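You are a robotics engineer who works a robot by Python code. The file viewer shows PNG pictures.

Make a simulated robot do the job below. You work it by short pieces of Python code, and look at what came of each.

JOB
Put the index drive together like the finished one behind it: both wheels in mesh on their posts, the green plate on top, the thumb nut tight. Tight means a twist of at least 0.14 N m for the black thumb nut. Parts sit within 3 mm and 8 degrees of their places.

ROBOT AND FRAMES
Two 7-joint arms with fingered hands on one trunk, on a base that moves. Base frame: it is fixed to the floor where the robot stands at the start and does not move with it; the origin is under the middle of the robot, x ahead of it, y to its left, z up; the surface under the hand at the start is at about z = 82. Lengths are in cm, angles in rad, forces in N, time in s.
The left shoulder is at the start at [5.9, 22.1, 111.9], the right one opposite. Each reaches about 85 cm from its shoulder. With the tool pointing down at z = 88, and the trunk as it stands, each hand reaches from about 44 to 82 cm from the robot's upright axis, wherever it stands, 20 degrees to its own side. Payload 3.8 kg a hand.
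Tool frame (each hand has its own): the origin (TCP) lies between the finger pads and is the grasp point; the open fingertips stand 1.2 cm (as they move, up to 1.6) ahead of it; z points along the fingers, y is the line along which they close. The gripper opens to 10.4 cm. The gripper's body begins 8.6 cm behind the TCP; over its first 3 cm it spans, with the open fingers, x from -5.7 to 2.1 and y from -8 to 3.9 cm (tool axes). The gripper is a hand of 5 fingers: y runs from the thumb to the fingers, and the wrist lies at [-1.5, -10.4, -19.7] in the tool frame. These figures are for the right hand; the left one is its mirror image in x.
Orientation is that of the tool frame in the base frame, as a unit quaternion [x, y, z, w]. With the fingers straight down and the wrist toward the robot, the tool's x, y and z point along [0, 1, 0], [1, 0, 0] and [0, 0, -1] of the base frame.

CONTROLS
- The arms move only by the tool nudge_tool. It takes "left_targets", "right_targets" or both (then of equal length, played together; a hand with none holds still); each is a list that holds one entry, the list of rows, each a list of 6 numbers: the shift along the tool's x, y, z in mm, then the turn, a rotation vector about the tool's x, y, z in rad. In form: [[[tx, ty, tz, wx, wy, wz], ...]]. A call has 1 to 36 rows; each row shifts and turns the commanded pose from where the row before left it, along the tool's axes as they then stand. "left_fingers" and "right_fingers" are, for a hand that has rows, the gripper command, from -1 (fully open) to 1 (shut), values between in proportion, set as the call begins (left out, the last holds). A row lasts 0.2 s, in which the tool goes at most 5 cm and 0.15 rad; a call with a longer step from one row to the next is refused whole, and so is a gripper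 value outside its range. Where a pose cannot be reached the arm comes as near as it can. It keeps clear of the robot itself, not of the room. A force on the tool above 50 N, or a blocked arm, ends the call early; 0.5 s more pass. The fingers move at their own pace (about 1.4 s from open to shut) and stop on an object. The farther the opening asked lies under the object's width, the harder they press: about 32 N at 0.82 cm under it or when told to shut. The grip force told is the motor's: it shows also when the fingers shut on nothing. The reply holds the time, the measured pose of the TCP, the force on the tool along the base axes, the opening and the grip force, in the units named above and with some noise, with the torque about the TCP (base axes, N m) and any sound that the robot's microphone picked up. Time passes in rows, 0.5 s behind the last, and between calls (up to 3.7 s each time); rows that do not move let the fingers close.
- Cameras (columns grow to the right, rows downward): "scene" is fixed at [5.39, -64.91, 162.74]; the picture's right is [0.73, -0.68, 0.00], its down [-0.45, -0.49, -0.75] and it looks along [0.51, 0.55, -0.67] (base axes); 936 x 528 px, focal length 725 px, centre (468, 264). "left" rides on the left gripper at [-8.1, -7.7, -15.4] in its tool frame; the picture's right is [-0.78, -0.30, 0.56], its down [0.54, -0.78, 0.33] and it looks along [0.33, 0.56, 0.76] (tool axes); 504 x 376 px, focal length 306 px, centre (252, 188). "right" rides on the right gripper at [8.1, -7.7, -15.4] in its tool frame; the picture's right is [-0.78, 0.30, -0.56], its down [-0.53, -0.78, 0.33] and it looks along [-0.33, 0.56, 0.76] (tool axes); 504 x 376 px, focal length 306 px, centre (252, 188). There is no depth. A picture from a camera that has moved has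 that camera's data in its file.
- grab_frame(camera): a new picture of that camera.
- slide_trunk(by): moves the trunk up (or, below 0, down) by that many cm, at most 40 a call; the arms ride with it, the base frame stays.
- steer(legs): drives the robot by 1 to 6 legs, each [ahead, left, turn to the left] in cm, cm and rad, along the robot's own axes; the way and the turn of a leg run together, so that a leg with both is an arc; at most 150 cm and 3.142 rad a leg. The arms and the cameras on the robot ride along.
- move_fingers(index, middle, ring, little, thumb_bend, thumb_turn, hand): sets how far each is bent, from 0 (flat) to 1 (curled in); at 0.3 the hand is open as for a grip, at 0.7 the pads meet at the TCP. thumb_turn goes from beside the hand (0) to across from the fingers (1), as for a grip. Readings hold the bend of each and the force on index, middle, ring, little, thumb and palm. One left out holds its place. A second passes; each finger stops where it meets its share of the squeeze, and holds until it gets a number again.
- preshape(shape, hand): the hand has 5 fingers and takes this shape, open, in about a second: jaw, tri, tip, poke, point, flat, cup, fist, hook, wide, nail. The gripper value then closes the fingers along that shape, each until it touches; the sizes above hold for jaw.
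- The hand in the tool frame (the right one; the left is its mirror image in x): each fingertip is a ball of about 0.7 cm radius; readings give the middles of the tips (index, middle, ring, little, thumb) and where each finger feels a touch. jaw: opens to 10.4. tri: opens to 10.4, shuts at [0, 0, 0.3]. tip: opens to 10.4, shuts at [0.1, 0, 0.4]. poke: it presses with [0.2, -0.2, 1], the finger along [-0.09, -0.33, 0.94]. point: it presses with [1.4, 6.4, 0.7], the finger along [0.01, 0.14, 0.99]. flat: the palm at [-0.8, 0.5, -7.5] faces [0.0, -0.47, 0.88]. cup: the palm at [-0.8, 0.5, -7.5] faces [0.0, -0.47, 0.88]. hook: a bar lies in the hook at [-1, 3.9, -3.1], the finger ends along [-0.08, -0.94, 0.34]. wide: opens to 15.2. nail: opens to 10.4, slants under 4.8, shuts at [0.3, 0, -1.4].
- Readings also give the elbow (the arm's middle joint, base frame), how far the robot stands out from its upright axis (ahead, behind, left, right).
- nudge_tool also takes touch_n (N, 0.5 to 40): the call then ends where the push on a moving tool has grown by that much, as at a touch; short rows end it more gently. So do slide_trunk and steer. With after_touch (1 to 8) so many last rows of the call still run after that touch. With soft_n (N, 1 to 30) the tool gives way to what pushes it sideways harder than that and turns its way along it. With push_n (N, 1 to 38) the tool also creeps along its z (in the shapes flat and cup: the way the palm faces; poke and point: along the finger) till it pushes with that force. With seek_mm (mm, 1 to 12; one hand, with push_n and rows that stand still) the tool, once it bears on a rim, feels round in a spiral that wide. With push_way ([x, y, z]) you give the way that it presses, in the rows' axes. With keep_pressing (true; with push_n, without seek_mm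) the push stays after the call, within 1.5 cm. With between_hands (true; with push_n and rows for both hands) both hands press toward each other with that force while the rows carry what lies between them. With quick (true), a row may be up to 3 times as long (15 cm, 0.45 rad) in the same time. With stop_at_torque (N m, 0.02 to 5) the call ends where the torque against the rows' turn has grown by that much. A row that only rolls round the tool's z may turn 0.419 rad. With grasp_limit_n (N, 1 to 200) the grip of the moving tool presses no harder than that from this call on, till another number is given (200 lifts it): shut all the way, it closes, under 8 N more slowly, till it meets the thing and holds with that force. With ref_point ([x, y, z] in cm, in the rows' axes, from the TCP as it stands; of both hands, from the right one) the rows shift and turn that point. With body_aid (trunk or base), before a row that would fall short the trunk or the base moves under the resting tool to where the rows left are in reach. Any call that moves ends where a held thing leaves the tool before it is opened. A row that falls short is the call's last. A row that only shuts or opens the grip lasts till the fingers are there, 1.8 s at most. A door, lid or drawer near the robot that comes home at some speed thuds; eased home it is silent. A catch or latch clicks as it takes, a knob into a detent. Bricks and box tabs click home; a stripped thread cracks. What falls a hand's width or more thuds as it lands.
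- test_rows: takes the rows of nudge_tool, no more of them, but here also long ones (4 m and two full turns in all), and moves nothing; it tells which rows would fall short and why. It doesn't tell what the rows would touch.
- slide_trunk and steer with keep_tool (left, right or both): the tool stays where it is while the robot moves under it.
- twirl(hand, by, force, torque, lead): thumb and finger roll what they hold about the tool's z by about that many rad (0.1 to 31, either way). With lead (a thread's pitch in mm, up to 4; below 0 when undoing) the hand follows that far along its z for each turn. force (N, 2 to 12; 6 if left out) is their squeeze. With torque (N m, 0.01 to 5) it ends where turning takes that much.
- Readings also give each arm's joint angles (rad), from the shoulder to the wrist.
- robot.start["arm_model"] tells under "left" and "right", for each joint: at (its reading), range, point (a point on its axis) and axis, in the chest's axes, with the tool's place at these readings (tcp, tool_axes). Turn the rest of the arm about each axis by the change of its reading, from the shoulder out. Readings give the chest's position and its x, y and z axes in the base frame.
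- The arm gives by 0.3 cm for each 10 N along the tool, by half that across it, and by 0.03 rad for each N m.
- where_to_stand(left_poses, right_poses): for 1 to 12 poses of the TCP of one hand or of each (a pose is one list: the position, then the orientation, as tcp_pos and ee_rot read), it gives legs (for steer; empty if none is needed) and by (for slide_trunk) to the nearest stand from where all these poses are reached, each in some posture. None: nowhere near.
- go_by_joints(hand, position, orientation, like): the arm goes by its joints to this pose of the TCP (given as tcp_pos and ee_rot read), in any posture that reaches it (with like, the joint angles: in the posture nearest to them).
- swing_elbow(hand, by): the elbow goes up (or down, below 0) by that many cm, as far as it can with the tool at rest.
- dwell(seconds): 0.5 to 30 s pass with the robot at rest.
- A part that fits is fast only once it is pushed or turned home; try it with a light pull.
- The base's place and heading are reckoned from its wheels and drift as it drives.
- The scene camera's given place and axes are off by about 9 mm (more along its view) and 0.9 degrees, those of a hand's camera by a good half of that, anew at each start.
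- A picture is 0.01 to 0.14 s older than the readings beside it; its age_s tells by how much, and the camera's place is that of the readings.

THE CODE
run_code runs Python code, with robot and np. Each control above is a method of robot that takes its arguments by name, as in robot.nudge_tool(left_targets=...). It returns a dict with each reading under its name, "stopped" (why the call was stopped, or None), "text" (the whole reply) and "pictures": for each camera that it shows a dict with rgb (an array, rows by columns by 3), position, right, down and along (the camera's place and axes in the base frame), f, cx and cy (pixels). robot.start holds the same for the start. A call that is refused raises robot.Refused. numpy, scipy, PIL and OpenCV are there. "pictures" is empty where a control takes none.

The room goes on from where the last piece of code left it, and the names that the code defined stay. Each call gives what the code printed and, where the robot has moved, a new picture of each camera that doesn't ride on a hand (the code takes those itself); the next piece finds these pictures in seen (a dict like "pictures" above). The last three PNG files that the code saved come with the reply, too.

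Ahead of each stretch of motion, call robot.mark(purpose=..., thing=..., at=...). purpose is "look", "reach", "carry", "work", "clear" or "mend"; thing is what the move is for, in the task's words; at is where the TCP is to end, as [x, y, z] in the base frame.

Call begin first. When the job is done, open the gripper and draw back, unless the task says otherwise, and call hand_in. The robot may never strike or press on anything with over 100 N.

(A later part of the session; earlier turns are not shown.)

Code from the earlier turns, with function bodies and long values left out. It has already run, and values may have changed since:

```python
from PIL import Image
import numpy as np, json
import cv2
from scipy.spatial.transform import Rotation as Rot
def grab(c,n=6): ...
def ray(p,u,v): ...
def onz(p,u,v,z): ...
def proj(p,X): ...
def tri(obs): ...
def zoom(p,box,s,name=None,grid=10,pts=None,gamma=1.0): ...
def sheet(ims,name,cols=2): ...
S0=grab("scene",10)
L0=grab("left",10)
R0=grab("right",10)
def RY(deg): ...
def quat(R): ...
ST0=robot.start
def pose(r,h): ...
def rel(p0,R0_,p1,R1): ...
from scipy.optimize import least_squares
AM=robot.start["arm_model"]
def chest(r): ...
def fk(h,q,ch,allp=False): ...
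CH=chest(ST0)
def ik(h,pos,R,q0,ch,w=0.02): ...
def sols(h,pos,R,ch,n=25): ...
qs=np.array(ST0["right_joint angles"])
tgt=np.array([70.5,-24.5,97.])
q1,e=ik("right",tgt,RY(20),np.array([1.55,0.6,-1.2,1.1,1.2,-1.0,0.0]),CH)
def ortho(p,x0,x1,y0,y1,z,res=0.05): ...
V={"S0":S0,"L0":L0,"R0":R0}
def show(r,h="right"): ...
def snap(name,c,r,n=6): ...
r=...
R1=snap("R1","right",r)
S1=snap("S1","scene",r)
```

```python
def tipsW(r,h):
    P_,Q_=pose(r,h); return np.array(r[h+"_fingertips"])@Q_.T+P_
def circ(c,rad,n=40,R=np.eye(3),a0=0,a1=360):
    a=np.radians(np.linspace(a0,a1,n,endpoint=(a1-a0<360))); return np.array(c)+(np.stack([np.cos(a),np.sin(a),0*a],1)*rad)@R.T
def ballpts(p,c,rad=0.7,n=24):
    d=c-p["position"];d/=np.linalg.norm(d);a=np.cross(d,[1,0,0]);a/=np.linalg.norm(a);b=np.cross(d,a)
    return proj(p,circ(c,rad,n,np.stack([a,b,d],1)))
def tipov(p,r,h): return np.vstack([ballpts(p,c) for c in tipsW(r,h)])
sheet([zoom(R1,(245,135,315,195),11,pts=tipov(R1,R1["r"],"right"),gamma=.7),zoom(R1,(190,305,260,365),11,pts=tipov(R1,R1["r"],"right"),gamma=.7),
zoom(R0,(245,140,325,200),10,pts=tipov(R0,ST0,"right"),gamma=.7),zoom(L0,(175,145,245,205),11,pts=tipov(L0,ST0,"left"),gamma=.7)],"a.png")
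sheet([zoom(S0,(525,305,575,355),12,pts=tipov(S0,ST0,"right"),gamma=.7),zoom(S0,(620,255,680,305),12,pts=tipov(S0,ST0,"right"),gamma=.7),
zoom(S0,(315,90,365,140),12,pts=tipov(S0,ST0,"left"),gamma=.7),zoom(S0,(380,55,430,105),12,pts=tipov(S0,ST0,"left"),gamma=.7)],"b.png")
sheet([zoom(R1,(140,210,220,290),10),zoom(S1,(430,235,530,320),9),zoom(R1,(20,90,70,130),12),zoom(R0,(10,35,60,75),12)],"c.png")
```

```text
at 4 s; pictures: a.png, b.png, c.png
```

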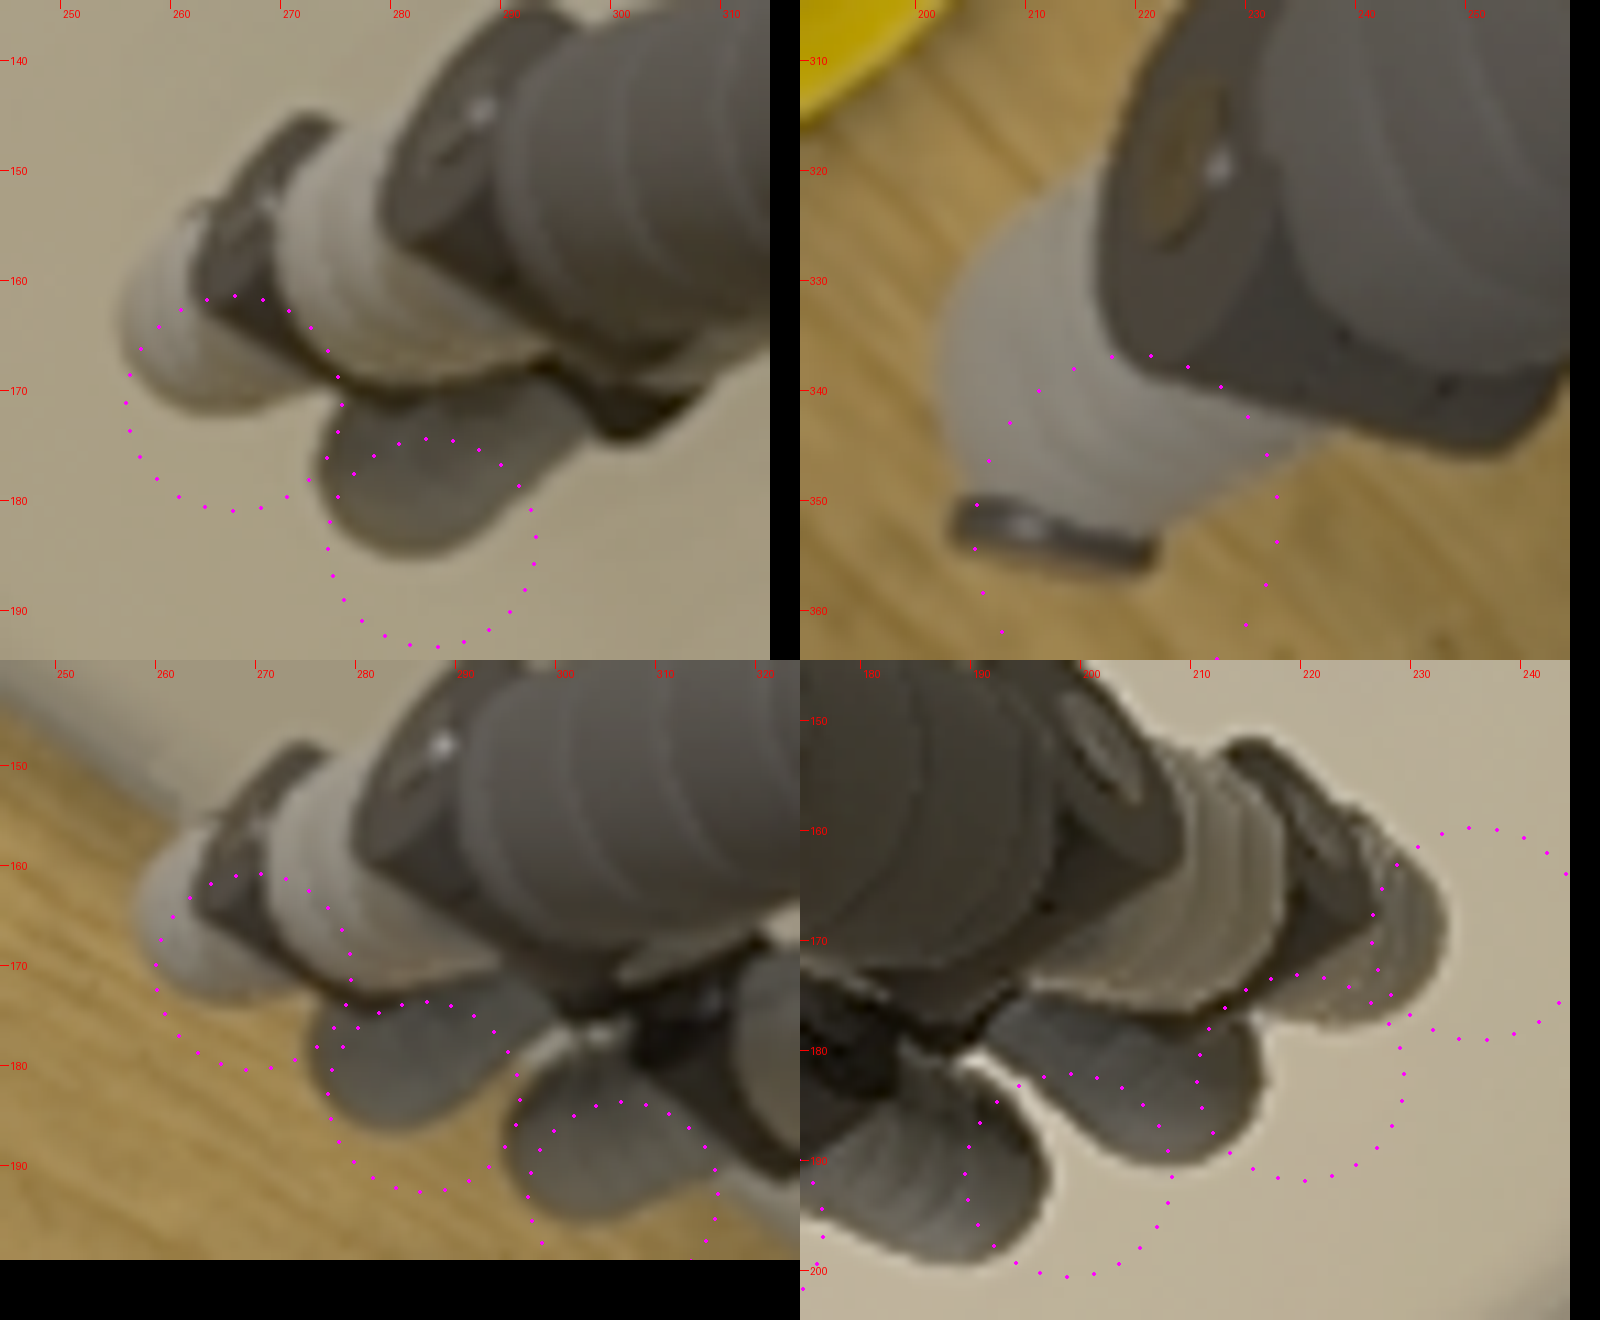

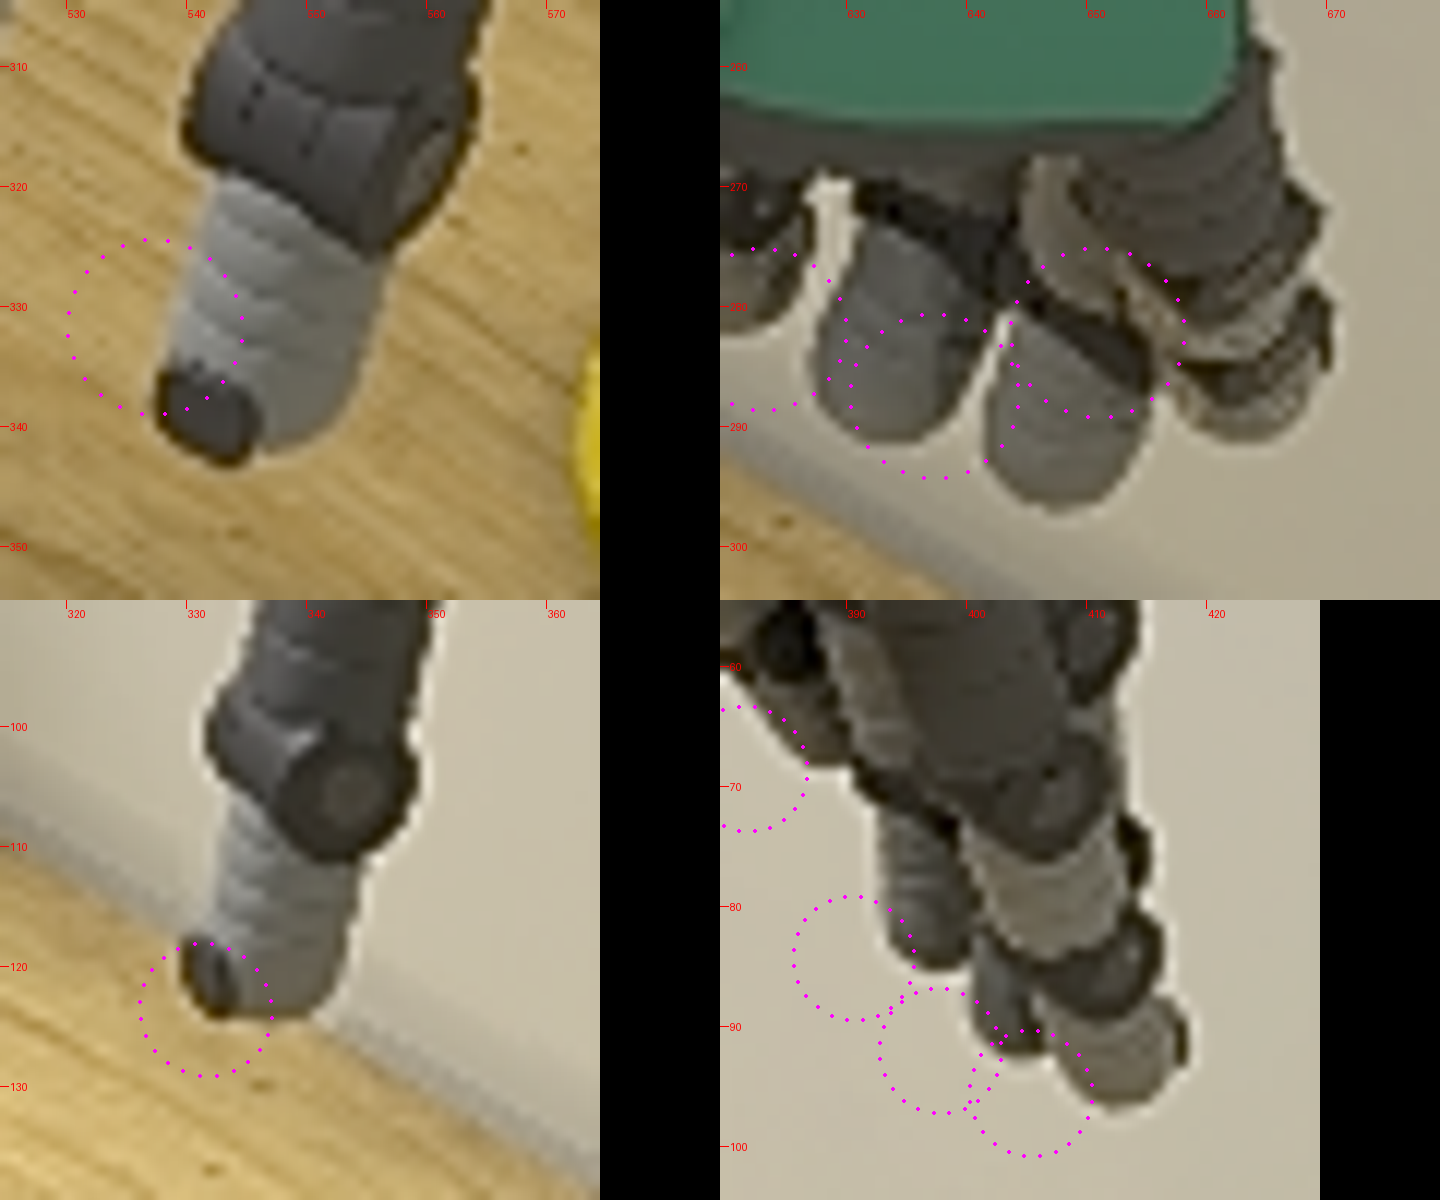

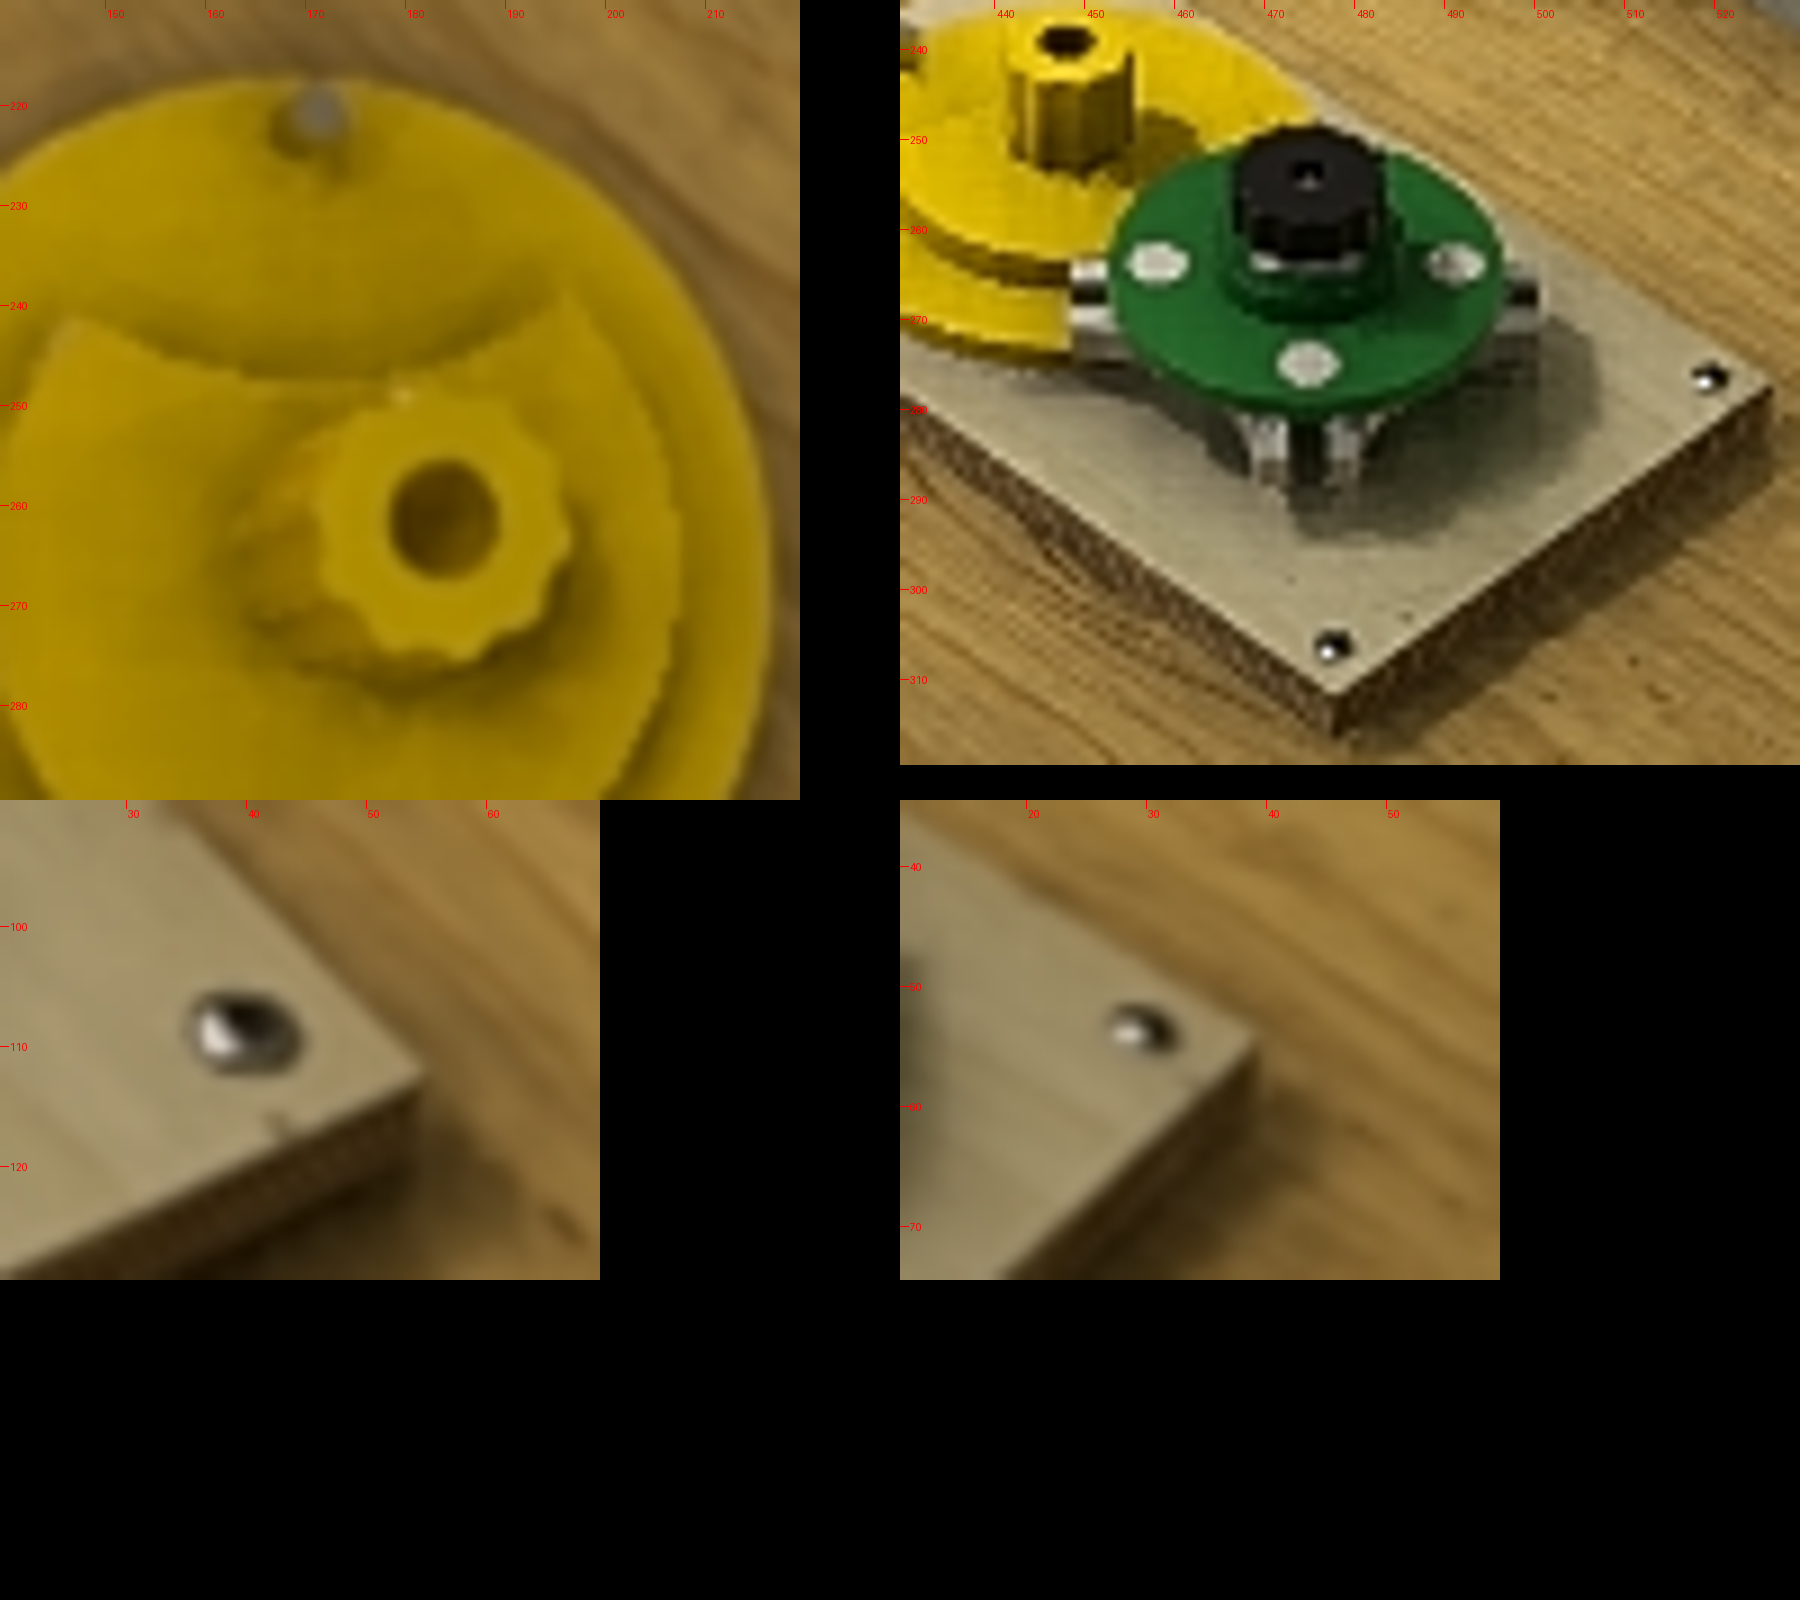

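```python
from scipy import ndimage as ndi
CAL={c:np.zeros(6) for c in ["scene","left","right"]}; DV={}; ZT=80.7; FS={c:0. for c in CAL}
def cal(p,d=None,dv=None):
    if isinstance(p,str):
        if dv is None: dv=DV.get(p)
        p=V[p]
    d=CAL[p["cam"]] if d is None else d
    A=np.stack([p["right"],p["down"],p["along"]],1)
    U,_,Vt=np.linalg.svd(A);A=U@Vt
    B=A@Rot.from_rotvec(d[3:]).as_matrix();pos=p["position"]+A@d[:3]
    if dv is not None: B=Rot.from_rotvec(dv[3:]).as_matrix()@B;pos=pos+dv[:3]
    q=dict(p);q.update(position=pos,right=B[:,0],down=B[:,1],along=B[:,2],cx=p["cx"]-.5,cy=p["cy"]-.5);return q
def onzv(p,uv,z):
    d=p["along"]+np.outer((uv[:,0]-p["cx"])/p["f"],p["right"])+np.outer((uv[:,1]-p["cy"])/p["f"],p["down"])
    return p["position"]+d*((z-p["position"][2])/d[:,2])[:,None]
def woodmask(rgb):
    h=cv2.cvtColor(cv2.GaussianBlur(rgb,(0,0),1.5),cv2.COLOR_RGB2HSV)
    return (h[...,0]>=15)&(h[...,0]<=23)&(h[...,1]>115)&(h[...,1]<205)&(h[...,2]>70)
_oc={}
def orth_hp(k,res=0.08):
    p=cal(k);xs=np.arange(82,26,-res);ys=np.arange(45,-60,-res);X,Y=np.meshgrid(xs,ys,indexing='ij')
    W=np.stack([X,Y,np.full_like(X,ZT)],-1);uv=proj(p,W).astype(np.float32)
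    front=((W-p["position"])@p["along"])>1
    g=np.log(cv2.cvtColor(p["rgb"],cv2.COLOR_RGB2GRAY).astype(np.float32)+5)
    o=cv2.remap(g,uv[...,0],uv[...,1],cv2.INTER_CUBIC,borderMode=cv2.BORDER_REPLICATE)
    m=(cv2.remap(woodmask(p["rgb"]).astype(np.uint8),uv[...,0],uv[...,1],cv2.INTER_NEAREST)>0)&front
    o=cv2.GaussianBlur(o,(0,0),1.2)-cv2.GaussianBlur(o,(0,0),4)
    m=ndi.binary_erosion(m,iterations=6)
    return o,m,W
def match(a,b,sr=14,hw=24,thr=.6,O=None):
    oa,ma,W=O[a];ob,mb,_=O[b];out=[];res=0.08;pa,pb=cal(a),cal(b)
    for i in range(hw+sr,oa.shape[0]-hw-sr,30):
        for j in range(hw+sr,oa.shape[1]-hw-sr,30):
            if not(ma[i-hw:i+hw+1,j-hw:j+hw+1].all() and mb[i-hw:i+hw+1,j-hw:j+hw+1].all()): continue
            c=cv2.matchTemplate(ob[i-hw-sr:i+hw+sr+1,j-hw-sr:j+hw+sr+1],oa[i-hw:i+hw+1,j-hw:j+hw+1],cv2.TM_CCOEFF_NORMED)
            u,v=np.unravel_index(c.argmax(),c.shape)
            if c[u,v]<thr or min(u,v)<1 or max(u,v)>2*sr-1: continue
            g=np.array([c[u+1,v]-c[u-1,v],c[u,v+1]-c[u,v-1]])/2
            H=np.array([[c[u+1,v]+c[u-1,v]-2*c[u,v],(c[u+1,v+1]+c[u-1,v-1]-c[u+1,v-1]-c[u-1,v+1])/4],[0,c[u,v+1]+c[u,v-1]-2*c[u,v]]]);H[1,0]=H[0,1]
            if np.linalg.eigvalsh(-H)[0]<0.008: continue
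            d=np.array([u,v])-sr-np.linalg.solve(H,g)
            Xa=W[i,j];Xb=Xa-np.r_[d*res,0]
            out.append(np.r_[proj(pa,Xa),proj(pb,Xb)])
    return np.array(out)
FEAT={"yh":[("S0",608.5,329.0),("R0",148.5,124.8),("R1",183.9,261.4)],"ypin":[("S0",600.5,318.5),("R0",134.3,108),("R1",171.6,220.6)],
"sh":[("S0",684.9,417.8),("R0",219.8,200.4)],
"g1":[("S0",521.7,396.2),("R0",72.9,211.3)],"g2":[("S0",498.1,406.2),("R0",47.4,231.3)],"g3":[("S0",511.8,426.4),("R0",70.9,251.4)],"g4":[("S0",535.8,416.1),("R0",94.4,230.8)],
"myh":[("S0",447.9,238.9),("L0",341.9,208.1)],"mn":[("S0",475,253.7),("L0",377.3,182.5)],"mg1":[("S0",458,263.6),("L0",376.8,204.8)],"mg2":[("S0",474.7,274.9),("L0",400.3,189.6)],"mg3":[("S0",491.2,263.7),("L0",384.5,170.6)],"mpin":[("S0",430,238),("L0",324.4,227.8)],
"ms1":[("S0",446,229.2),("L0",308.1,210.5)],"ms3":[("S0",477.6,306.3),("L0",440.9,196.2)],"ms4":[("S0",519.4,276.4),("L0",397,148.6),("R0",29.6,53.5),("R1",39.9,108.9)]}
tR0=tipsW(ST0,"right");tL0=tipsW(ST0,"left");tR1=tipsW(R1["r"],"right")
TIPS=[("R1",tR1[0],264,163.6),("R1",tR1[1],281.9,176.6),("R0",tR0[0],266.3,165.5),("R0",tR0[1],283.7,178.2),("R0",tR0[2],303,187.3),
("L0",tL0[0],224.3,169.3),("L0",tL0[1],208.2,181.9),("L0",tL0[2],189,191),
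("S0",tR0[1],634,284.5),("S0",tR0[2],647.7,290),("S0",tR0[3],663.3,285),("S0",tL0[0],412.7,91.3),("S0",tL0[1],405,87.5),("S0",tL0[2],397.5,80.5)]
M={};PT={};ZFIX=[]
def BA(tipsig=2.5,verbose=True):
    global ZT
    cams=list(CAL);vs=[k for k in V if V[k]["cam"]!="scene" and (any(k in kk for kk in M) or any(o[0]==k for f in FEAT.values() for o in f))];fs=list(FEAT)
    for k in fs:
        if k not in PT: PT[k]=tri([(cal(a),u,v) for a,u,v in FEAT[k]])[0]
    x0=np.r_[np.concatenate([CAL[c] for c in cams]),ZT,np.concatenate([DV.get(k,np.zeros(6)) for k in vs]),np.concatenate([PT[k] for k in fs])]
    def unpack(x):
        C={c:x[6*i:6*i+6] for i,c in enumerate(cams)};D={k:x[19+6*i:25+6*i] for i,k in enumerate(vs)};o=19+6*len(vs)
        return C,x[18],D,{k:x[o+3*i:o+3*i+3] for i,k in enumerate(fs)}
    def f(x,parts=False):
        C,zt,D,X=unpack(x);pv={k:cal(V[k],C[V[k]["cam"]],D.get(k)) for k in V};R={}
        R["prior"]=np.concatenate([C[c]/(np.r_[.6,.6,1.0,[.01]*3] if c=="scene" else np.r_[.35,.35,.5,[.006]*3]) for c in cams])
        R["dv"]=np.concatenate([D[k]/np.r_[[.03]*3,[.001]*3] for k in vs])
        R["feat"]=np.concatenate([(proj(pv[a],X[k])-[u,v])/.35 for k in fs for a,u,v in FEAT[k]])
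        R["tips"]=np.concatenate([(proj(pv[a],P_)-[u,v])/tipsig for a,P_,u,v in TIPS])
        for (a,b),m in M.items():
            if len(m): R[a+b]=((onzv(pv[a],m[:,:2],zt)-onzv(pv[b],m[:,2:],zt))[:,:2]/.05).ravel()
        if ZFIX: R["z"]=np.array([((zt if k=="table" else X[k][2])-z)/s for k,z,s in ZFIX])
        return R if parts else np.concatenate(list(R.values()))
    s=least_squares(f,x0,loss="soft_l1",f_scale=1.5,x_scale='jac',max_nfev=40)
    C,ZT,D,X=unpack(s.x);CAL.update(C);DV.update(D);PT.update(X)
    cov=np.linalg.pinv(s.jac.T@s.jac);sd=np.sqrt(np.diag(cov))
    if verbose:
        print({k:(len(v),round(float(np.sqrt(np.mean(v**2))),2),round(float(np.median(abs(v))),2)) for k,v in f(s.x,True).items()})
        for i,c in enumerate(cams): print(c,C[c][:3],np.degrees(C[c][3:]),"sd",sd[6*i:6*i+3])
        print("ZT",ZT,sd[18]); print("tips",f(s.x,True)["tips"]*tipsig)
    return sd
BA()
for it in range(2):
    O={k:orth_hp(k) for k in ["S0","S1","L0","R0","R1"]}
    for a,b in [("S1","L0"),("S0","R0"),("S0","R1"),("R0","R1"),("L0","R1"),("L0","R0")]: M[a,b]=match(a,b,O=O,sr=10 if it==0 else 5)
    BA()
for k in PT: print(k,PT[k])
```

```text
{'prior': (18, 0.94, 0.6), 'dv': (18, 0.29, 0.16), 'feat': (72, 0.16, 0.09), 'tips': (28, 0.34, 0.26)}
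scene [-0.53  0.4   1.75] [ 0.32 -0.11 -1.02] sd [0.32 0.37 0.38]
left [0.68 0.03 0.13] [0.01 0.08 0.3 ] sd [0.19 0.15 0.31]
right [ 0.07  0.54 -0.32] [0.23 0.03 0.07] sd [0.11 0.12 0.21]
ZT 215.3045187349693 3.011167255373314e-13
tips [-0.    0.83 -0.14  0.52  1.37 -0.81  0.79 -1.02  1.16 -0.33  1.24 -0.66  1.49 -0.03 -0.38 -0.11 -1.23  0.49 -0.31  0.9  -1.56  0.62 -0.4   1.18
 -0.33  1.31 -0.02  0.4 ]
{'prior': (18, 0.94, 0.6), 'dv': (18, 0.29, 0.16), 'feat': (72, 0.16, 0.09), 'tips': (28, 0.34, 0.26)}
scene [-0.53  0.4   1.75] [ 0.32 -0.11 -1.02] sd [0.32 0.37 0.38]
left [0.68 0.03 0.13] [0.01 0.08 0.3 ] sd [0.19 0.15 0.31]
right [ 0.07  0.54 -0.32] [0.23 0.03 0.07] sd [0.11 0.12 0.21]
ZT 215.3045187349693 3.011167255373314e-13
tips [-0.    0.83 -0.14  0.52  1.37 -0.81  0.79 -1.02  1.16 -0.33  1.24 -0.66  1.49 -0.03 -0.38 -0.11 -1.23  0.49 -0.31  0.9  -1.56  0.62 -0.4   1.18
 -0.33  1.31 -0.02  0.4 ]
{'prior': (18, 0.94, 0.6), 'dv': (18, 0.29, 0.16), 'feat': (72, 0.16, 0.09), 'tips': (28, 0.34, 0.26)}
scene [-0.53  0.4   1.75] [ 0.32 -0.11 -1.02] sd [0.32 0.37 0.38]
left [0.68 0.03 0.13] [0.01 0.08 0.3 ] sd [0.19 0.15 0.31]
right [ 0.07  0.54 -0.32] [0.23 0.03 0.07] sd [0.11 0.12 0.21]
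ZT 215.3045187349693 3.011167255373314e-13
tips [-0.    0.83 -0.14  0.52  1.37 -0.81  0.79 -1.02  1.16 -0.33  1.24 -0.66  1.49 -0.03 -0.38 -0.11 -1.23  0.49 -0.31  0.9  -1.56  0.62 -0.4   1.18
 -0.33  1.31 -0.02  0.4 ]
yh [ 69.57 -24.52  85.61]
ypin [ 72.23 -21.2   83.41]
sh [ 66.13 -40.52  83.88]
g1 [ 53.54 -23.16  82.47]
g2 [ 49.96 -22.23  82.45]
g3 [ 49.04 -25.79  82.45]
g4 [ 52.6  -26.72  82.43]
myh [64.5   4.84 86.93]
mn [64.89 -1.17 87.43]
mg1 [62.93  0.6  85.34]
mg2 [63.15 -3.1  85.33]
mg3 [66.84 -2.9  85.36]
mpin [64.12  8.97 84.76]
ms1 [68.88 10.47 83.21]
ms3 [60.4  -6.82 83.02]
ms4 [69.97 -6.26 83.08]
at 4 s; pictures: none, as the robot has not moved
```

```python
ZT=82.0;ZFIX[:]=[("table",82,1.0)]
PAIRS=[("S1","L0"),("S0","R0"),("S0","R1"),("R0","R1"),("L0","R1"),("L0","R0")]
for it in range(2):
    O={k:orth_hp(k) for k in ["S0","S1","L0","R0","R1"]}
    for a,b in PAIRS: M[a,b]=match(a,b,O=O,sr=8 if it==0 else 5)
    BA(verbose=it==1)
for k in PT: print(k,PT[k])
s=cal("S0")
for n,uv,z in [("post1b",(302.5,337.2),ZT+1.3),("post2b",(327.3,356.8),ZT+1.8),("nut",(249.4,285),ZT+1),("s1",(307.3,302.6),ZT+1.2),("s2",(253.2,335.3),ZT+1.2),("s3",(323.5,401.1),ZT+1.2),("s4",(378.9,362.3),ZT+1.2)]:
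    print(n,onz(s,*uv,z))
```

```text
{'prior': (18, 1.01, 0.45), 'dv': (18, 0.88, 0.32), 'feat': (72, 0.17, 0.06), 'tips': (28, 0.27, 0.18), 'S1L0': (150, 0.14, 0.06), 'S0R0': (168, 0.13, 0.09), 'S0R1': (14, 0.18, 0.13), 'R0R1': (50, 0.13, 0.08), 'L0R1': (40, 0.1, 0.07), 'L0R0': (40, 0.1, 0.08), 'z': (1, 0.09, 0.09)}
scene [-0.62  0.27  1.76] [ 0.25 -0.11 -1.05] sd [0.2 0.1 0.2]
left [ 0.85  0.07 -0.28] [ 0.07 -0.01  0.41] sd [0.1  0.09 0.13]
right [ 0.04  0.45 -0.46] [ 0.01  0.07 -0.15] sd [0.08 0.08 0.14]
ZT 82.09345125308182 0.16730669536166282
tips [ 0.66  0.47  0.36  0.15  1.07  0.02  0.33 -0.27  0.52  0.38 -0.14 -0.44  0.48 -0.01 -0.97 -0.21 -0.39  0.96  0.54  1.4  -0.67  1.17  0.33  1.14
  0.39  1.26  0.69  0.33]
yh [ 69.39 -24.54  85.77]
ypin [ 72.01 -21.24  83.61]
sh [ 65.96 -40.52  84.09]
g1 [ 53.39 -23.2   82.64]
g2 [ 49.82 -22.27  82.62]
g3 [ 48.9  -25.83  82.63]
g4 [ 52.46 -26.75  82.61]
myh [64.24  4.65 87.17]
mn [64.59 -1.37 87.71]
mg1 [62.65  0.41 85.61]
mg2 [62.86 -3.28 85.62]
mg3 [66.54 -3.09 85.65]
mpin [63.88  8.79 84.98]
ms1 [68.64 10.29 83.42]
ms3 [60.11 -6.99 83.33]
ms4 [69.69 -6.44 83.34]
post1b [36.67  5.06 83.39]
post2b [37.06 -0.86 83.89]
nut [36.56 20.29 83.09]
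s1 [41.13 10.78 83.29]
s2 [31.55 10.18 83.29]
s3 [32.55 -6.58 83.29]
s4 [42.15 -6.01 83.29]
at 4 s; pictures: none, as the robot has not moved
```

```python
from scipy.spatial.transform import Slerp
from scipy.interpolate import CubicSpline, PchipInterpolator
LAST={"right":r,"left":r}
def path_rows(p0,Q0,wps,v=3.2,w=0.11,nmin=2):
    # smooth path through waypoints [(pos,R),...]; eased timing; v cm and w rad per row at the most
    Ps=[np.array(p0,float)]+[np.array(x[0],float) for x in wps];Qs=[Q0]+[x[1] for x in wps]
    seg=[max(np.linalg.norm(Ps[i+1]-Ps[i])/v,Rot.from_matrix(Qs[i].T@Qs[i+1]).magnitude()/w,1e-3) for i in range(len(wps))]
    T=np.r_[0,np.cumsum(seg)];pc=PchipInterpolator(T,np.array(Ps));sl=Slerp(T,Rot.from_matrix(np.array(Qs)))
    n=max(nmin,int(np.ceil(T[-1]*1.25)))
    u=np.linspace(0,1,n+1);u=0.5*u+0.5*(u*u*(3-2*u));t=np.clip(u*T[-1],0,T[-1])
    PP=pc(t);QQ=sl(t).as_matrix()
    return [rel(PP[i],QQ[i],PP[i+1],QQ[i+1]) for i in range(n)]
def gv(o): return float(np.clip(1-2*o/10.4,-1,1))
def move(h,wps,v=3.2,w=0.11,fingers=None,test=False,nmin=2,start=None,extra=0,**kw):
    p0,Q0=pose(LAST[h],h) if start is None else start
    rows=path_rows(p0,Q0,wps,v,w,nmin)+[[0]*6]*extra
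    if test: return robot.test_rows(**{h+"_targets":[rows]})["text"].split("\n")[0],len(rows)
    a={h+"_targets":[rows]}
    if fingers is not None: a[h+"_fingers"]=fingers
    r=robot.nudge_tool(**a,**kw);LAST["left"]=LAST["right"]=r;show(r,h);return r
def raw(h,rows,fingers=None,**kw):
    a={h+"_targets":[rows]}
    if fingers is not None: a[h+"_fingers"]=fingers
    r=robot.nudge_tool(**a,**kw);LAST["left"]=LAST["right"]=r;show(r,h);return r
yh=PT["yh"].copy()
wp=[([yh[0],yh[1],89.5],RY(18)),([yh[0],yh[1],85.15],RY(18))]
print(move("right",wp,test=True))
robot.mark(purpose="reach",thing="yellow wheel",at=list(wp[-1][0]))
r=move("right",wp,v=2.0,fingers=gv(4.6))
R2=snap("R2","right",r);p=cal("R2")
pts=np.vstack([proj(p,circ(yh,.43)),proj(p,circ(yh,1.15)),proj(p,circ([yh[0],yh[1],ZT+.6],4.8,80)),proj(p,circ([yh[0],yh[1],ZT+1.4],3.3,60)),tipov(p,r,"right")])
zoom(R2,(120,130,380,376),5,"a.png",pts=pts)
```

```text
('every row is in reach', 5)
t 6.7 stopped: None
right tcp [ 69.26 -24.61  85.05] yaw 18.0 z [ 0.  0. -1.] F [-0.2, -0.2, -0.3] M [0.0, 0.0, 0.01] open 4.31 grip 0.1
  ff [0.1, 0.0, 0.1, 0.0, 0.0, 0.0] tips [[0.9, 2.8, 0.47], [-0.91, 3.03, 0.38], [-2.45, -0.74, -5.48], [-3.6, -0.84, -6.21], [0.01, -3.01, 0.36]] q [1.346, 0.714, -1.108, 1.185, 1.166, -0.986, 0.093]
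  > right joints allow a turn about the tool's z of: [1.745, -0.698]
at 7 s; pictures: scene, a.png
```

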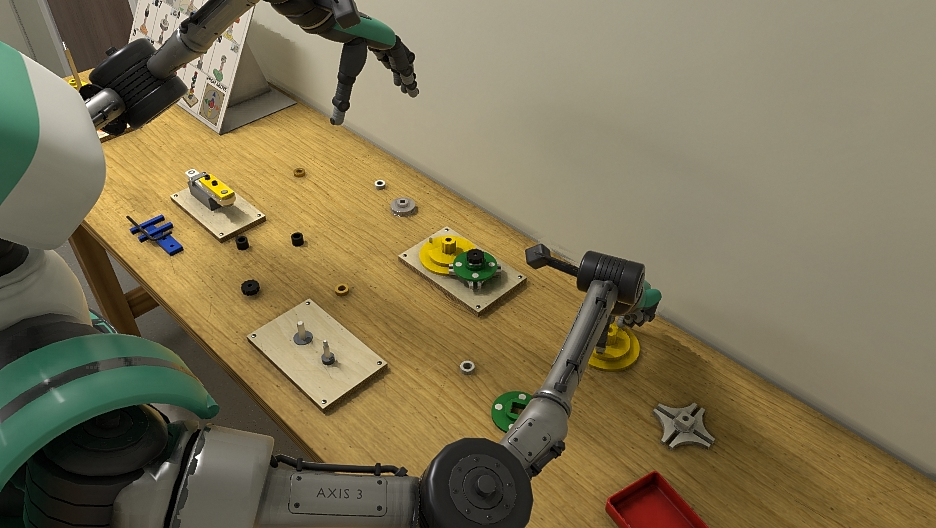

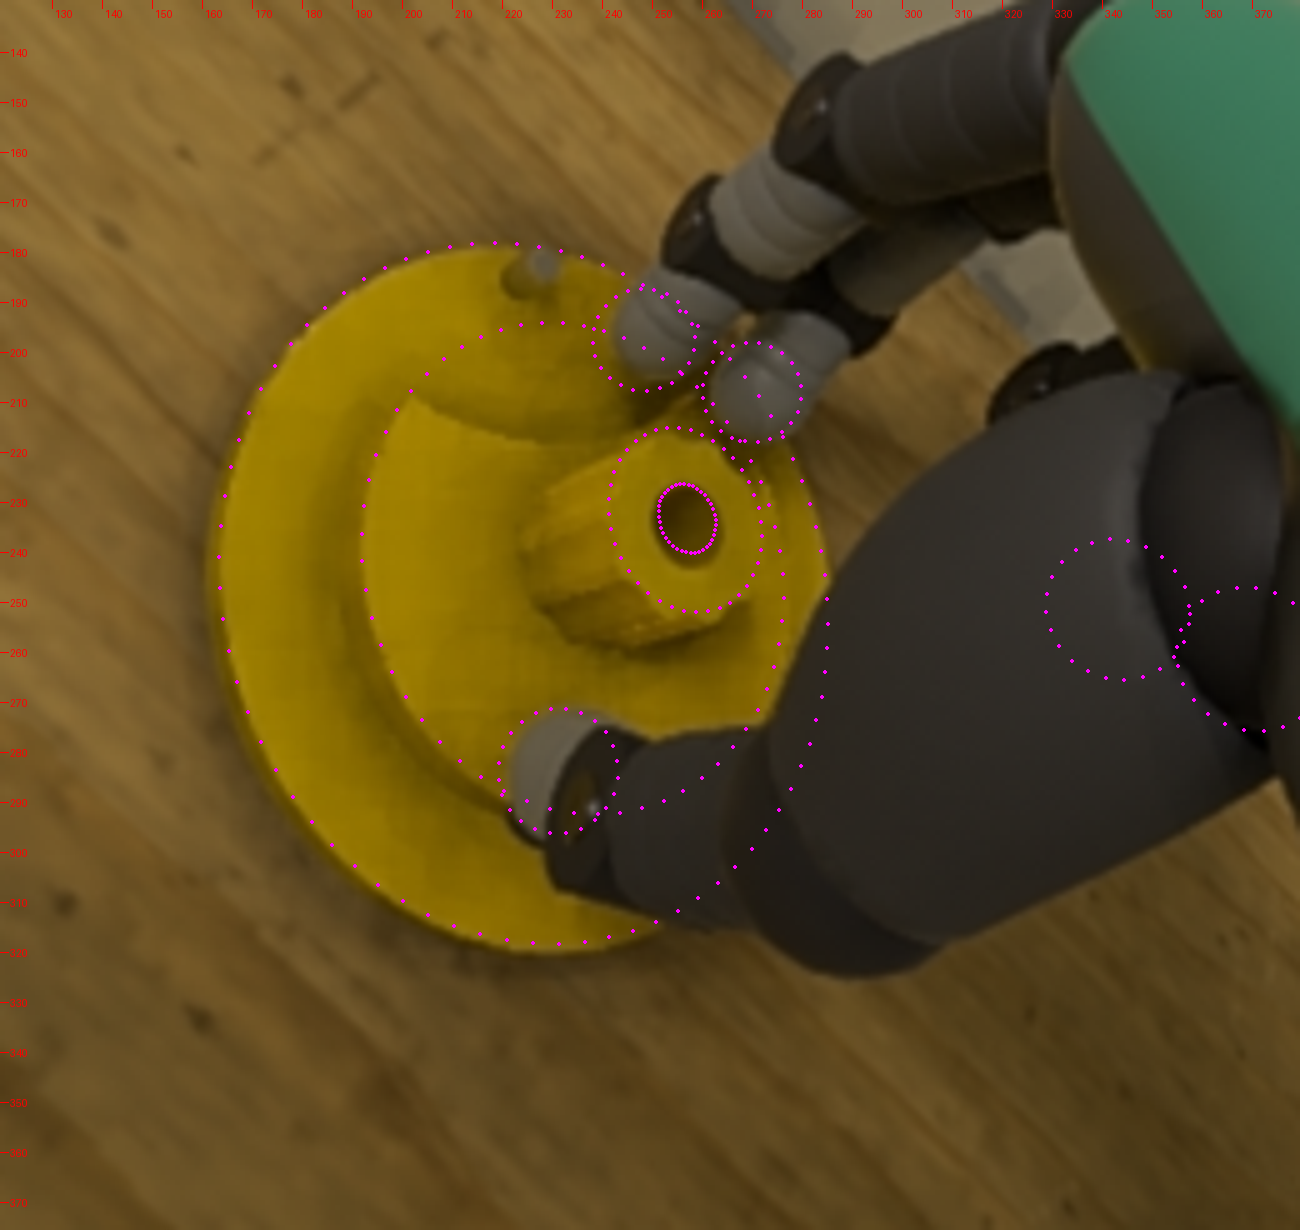

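```python
FEAT["yh"].append(("R2",257.4,234.8));FEAT["ypin"].append(("R2",228.4,182.3))
def addview(k,others):
    global O
    O={x:orth_hp(x) for x in [k]+others}
    for o in others: M[o,k]=match(o,k,O=O,sr=6)
    print({o:len(M[o,k]) for o in others})
addview("R2",["R0","R1","S0","L0"]);BA()
print(PT["yh"],PT["ypin"])
P_,Q_=pose(r,"right");print("hub in tool",Q_.T@(PT["yh"]-P_))
r=raw("right",[[0]*6],fingers=1,grasp_limit_n=18)
R3=snap("R3","right",r);p=cal("R3");yh=PT["yh"]
pts=np.vstack([proj(p,circ(yh,.47,20)),proj(p,circ([yh[0],yh[1],ZT+.55],4.85,80)),proj(p,PT["ypin"])[None]])
zoom(R3,(140,150,340,340),6,"a.png",pts=pts)
```

```text
{'R0': 17, 'R1': 18, 'S0': 3, 'L0': 15}
{'prior': (18, 1.05, 0.5), 'dv': (24, 0.91, 0.32), 'feat': (76, 0.23, 0.07), 'tips': (28, 0.32, 0.17), 'S1L0': (150, 0.14, 0.05), 'S0R0': (168, 0.11, 0.07), 'S0R1': (14, 0.14, 0.09), 'R0R1': (50, 0.11, 0.08), 'L0R1': (40, 0.08, 0.05), 'L0R0': (40, 0.08, 0.06), 'R0R2': (34, 0.1, 0.07), 'R1R2': (36, 0.11, 0.08), 'S0R2': (6, 0.15, 0.15), 'L0R2': (30, 0.12, 0.08), 'z': (1, 0.26, 0.26)}
scene [-0.61  0.23  1.95] [ 0.25 -0.13 -1.05] sd [0.19 0.1  0.17]
left [ 0.89  0.05 -0.33] [0.05 0.01 0.41] sd [0.1  0.08 0.13]
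right [ 0.07  0.41 -0.49] [-0.06  0.01 -0.19] sd [0.07 0.07 0.14]
ZT 82.25503231197621 0.1429789702664405
tips [ 0.66  0.42  0.31  0.06  1.    0.31  0.24 -0.    0.41  0.64 -0.78 -0.23 -0.12  0.16 -1.52 -0.06  0.2   1.36  1.18  1.83  0.01  1.6   0.4   1.07
  0.45  1.18  0.74  0.24]
[ 69.26 -24.54  85.94] [ 71.88 -21.25  83.75]
hub in tool [ 0.07  0.02 -0.89]
t 8.2 stopped: None
right tcp [ 69.3  -24.57  85.07] yaw 18.0 z [ 0.  0. -1.] F [0.6, -0.1, -0.2] M [0.0, 0.02, 0.0] open 1.5 grip 11.7
  ff [4.3, 2.8, 0.1, 0.0, 6.6, 0.1] tips [[0.92, 1.12, 0.46], [-0.92, 1.4, 0.41], [-2.49, -0.71, -5.64], [-3.62, -0.73, -6.15], [0.0, -1.82, 0.28]] q [1.346, 0.712, -1.108, 1.185, 1.166, -0.986, 0.093]
  > right_touch: [[0.55, 0.76, 0.31], [-0.61, 0.95, 0.41], -, -, [-0.01, -1.17, 0.26]]
  > right joints allow a turn about the tool's z of: [1.745, -0.698]
at 8 s; pictures: scene, a.png
```

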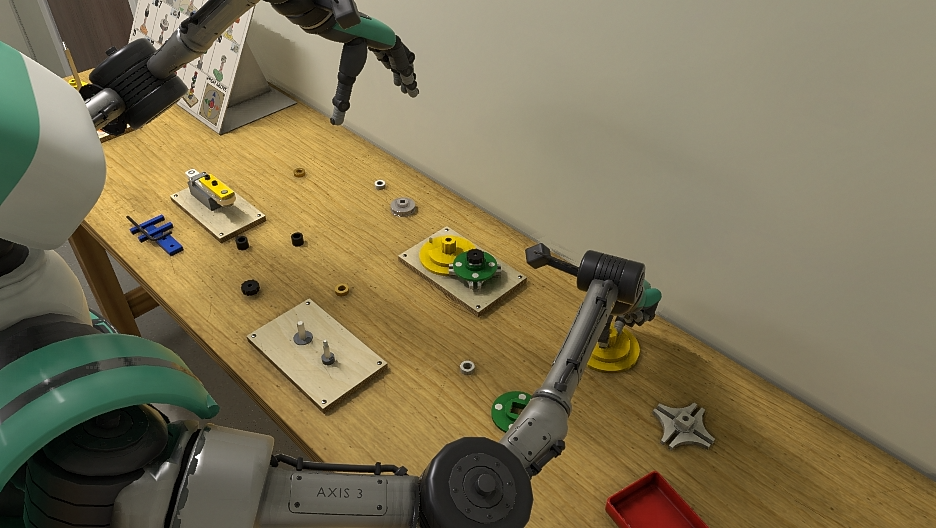

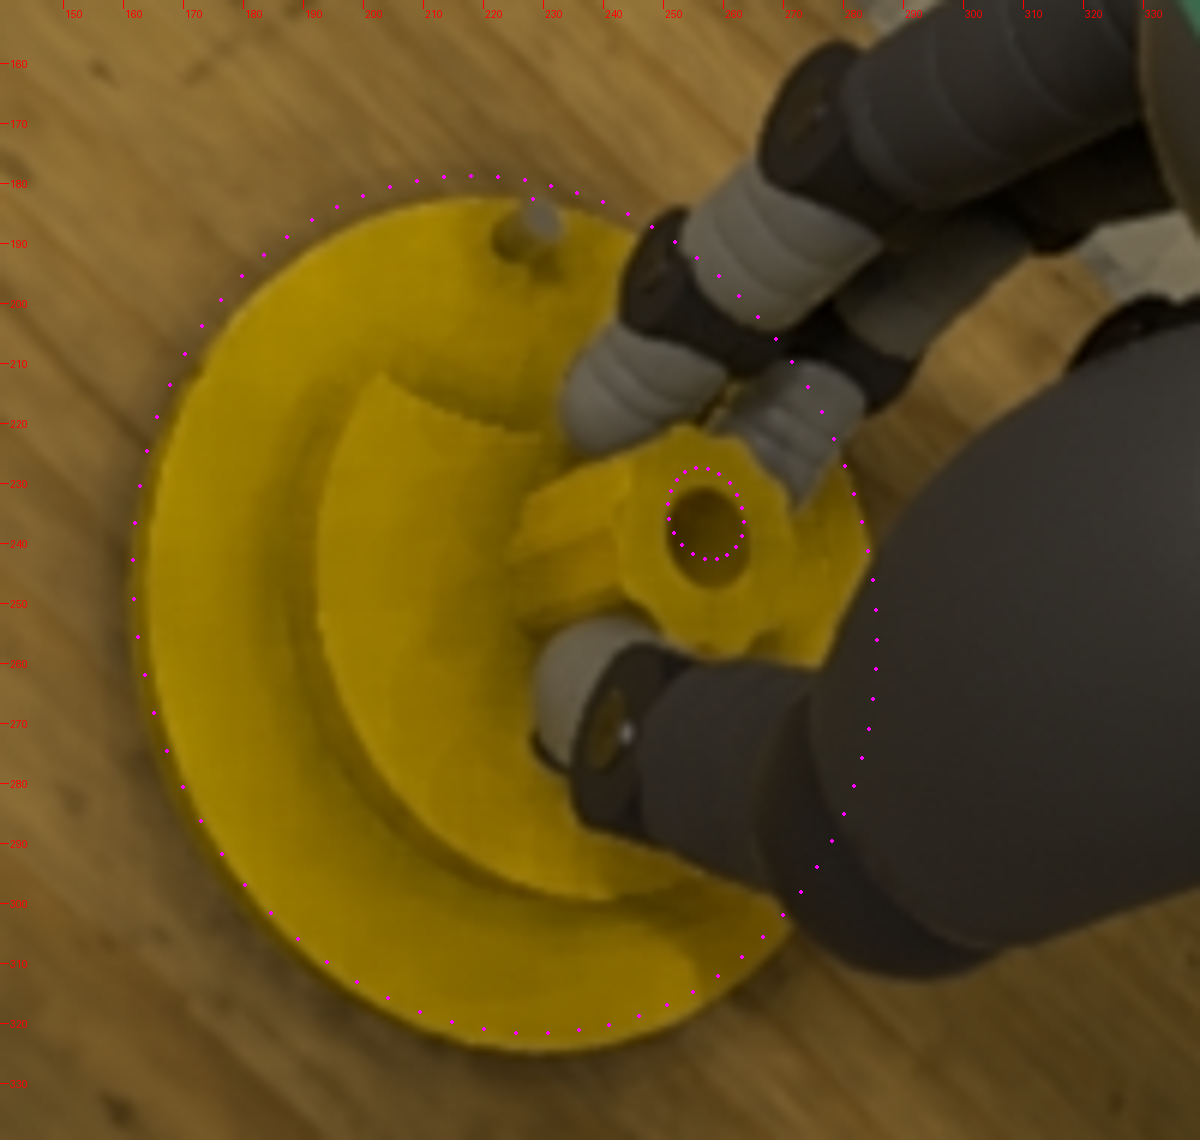

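```python
def mount(h):
    k={"right":"R0","left":"L0"}[h];p=cal(V[k]);P_,Q_=pose(V[k]["r"],h)
    return Q_.T@(p["position"]-P_),Q_.T@np.stack([p["right"],p["down"],p["along"]],1)
def vcam(h,P_,Q_):
    t,A=mount(h);B=Q_@A
    return dict(position=np.array(P_)+Q_@t,right=B[:,0],down=B[:,1],along=B[:,2],f=305.8,cx=251.5,cy=187.5)
s=cal("S0")
p1=onz(s,302.5,337.2,ZT+1.35);p2=onz(s,327.3,356.8,ZT+1.95);print(p1,p2)
def vheight(p,base,u,v):
    zs=np.arange(0,8,.01);e=np.linalg.norm(proj(p,base+np.outer(zs,[0,0,1]))-[u,v],axis=1);return base[2]+zs[e.argmin()],e.min()
print(vheight(s,p1,299.5,322.3),vheight(s,p2,324.3,340.7))
for pos in [(39,2,94),(38,4,93.5),(40,3,93),(38.5,3.5,95)]:
    c=vcam("right",pos,RY(60));print(pos,proj(c,[p1,p1+[0,0,3],p2,p2+[0,0,3.3]]).round().tolist())
wp=[([68.3,-23.6,89.5],RY(18)),([62,-18,93.5],RY(27)),([39,3,93.5],RY(60))]
print(move("right",wp,test=True,v=3.8))
print(move("right",wp+[([36.6,5,90],RY(60)),([36.6,5,86.3],RY(60))],test=True,v=3.8))
```

```text
[36.63  4.92 83.61] [36.98 -1.06 84.21]
(np.float64(86.6950323119762), np.float64(0.031547930434624866)) (np.float64(87.52503231197622), np.float64(0.19060011942835098))
(39, 2, 94) [[159.0, 229.0], [172.0, 220.0], [169.0, 300.0], [185.0, 298.0]]
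(38, 4, 93.5) [[174.0, 250.0], [188.0, 244.0], [184.0, 325.0], [202.0, 326.0]]
(40, 3, 93) [[152.0, 238.0], [164.0, 230.0], [161.0, 316.0], [177.0, 315.0]]
(38.5, 3.5, 95) [[162.0, 248.0], [174.0, 241.0], [171.0, 319.0], [187.0, 320.0]]
('every row is in reach', 15)
('every row is in reach', 18)
at 8 s; pictures: scene
```

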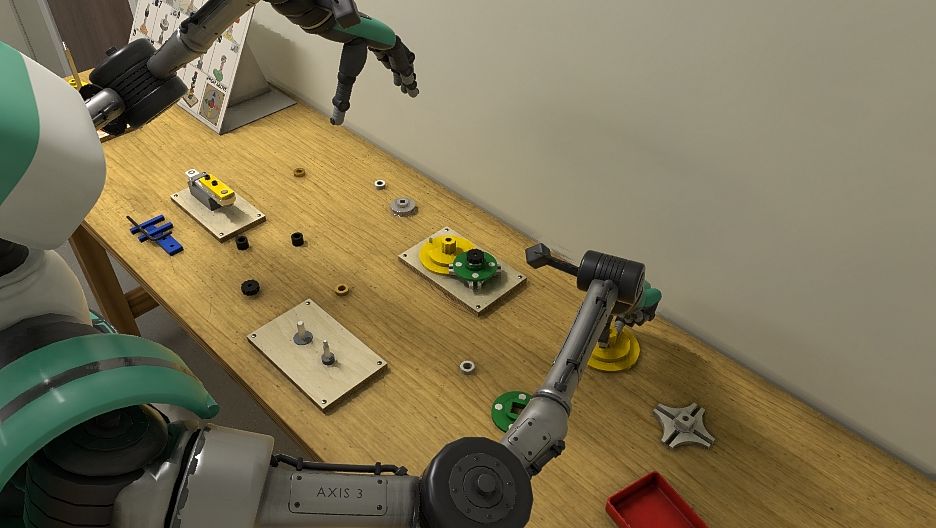

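```python
wp=[([68.6,-23.9,89.0],RY(18)),([62,-18,93.0],RY(27)),([41.2,1.8,93.3],RY(60))]
robot.mark(purpose="carry",thing="yellow wheel",at=[36.6,4.9,86.4])
r=move("right",wp,v=3.4)
R4=snap("R4","right",r);S4=snap("S4","scene",r);p=cal("R4")
p1t=np.r_[p1[:2],86.7];p2t=np.r_[p2[:2],87.5]
zoom(R4,(0,60,340,376),4,"a.png",pts=proj(p,[p1,p1t,p2,p2t]),grid=20)
```

```text
t 11.9 stopped: None
right tcp [41.4   1.86 93.45] yaw 59.6 z [ 0.   -0.01 -1.  ] F [0.2, 0.0, 0.1] M [0.04, 0.04, 0.0] open 1.19 grip 13.3
  ff [7.7, 6.5, 0.0, 0.0, 11.9, 0.1] tips [[0.88, 1.15, 0.52], [-0.95, 1.46, 0.22], [-2.49, -0.4, -6.52], [-3.68, -0.59, -7.06], [-0.12, -1.73, 0.3]] q [1.389, 0.684, -1.182, 2.162, 1.196, -1.253, 0.368]
  > right_touch: [[0.59, 0.79, 0.43], [-0.81, 1.09, 0.32], -, -, [-0.05, -1.08, 0.3]]
  > right joints allow a turn about the tool's z of: [3.142, -2.094]
at 12 s; pictures: scene, a.png
```

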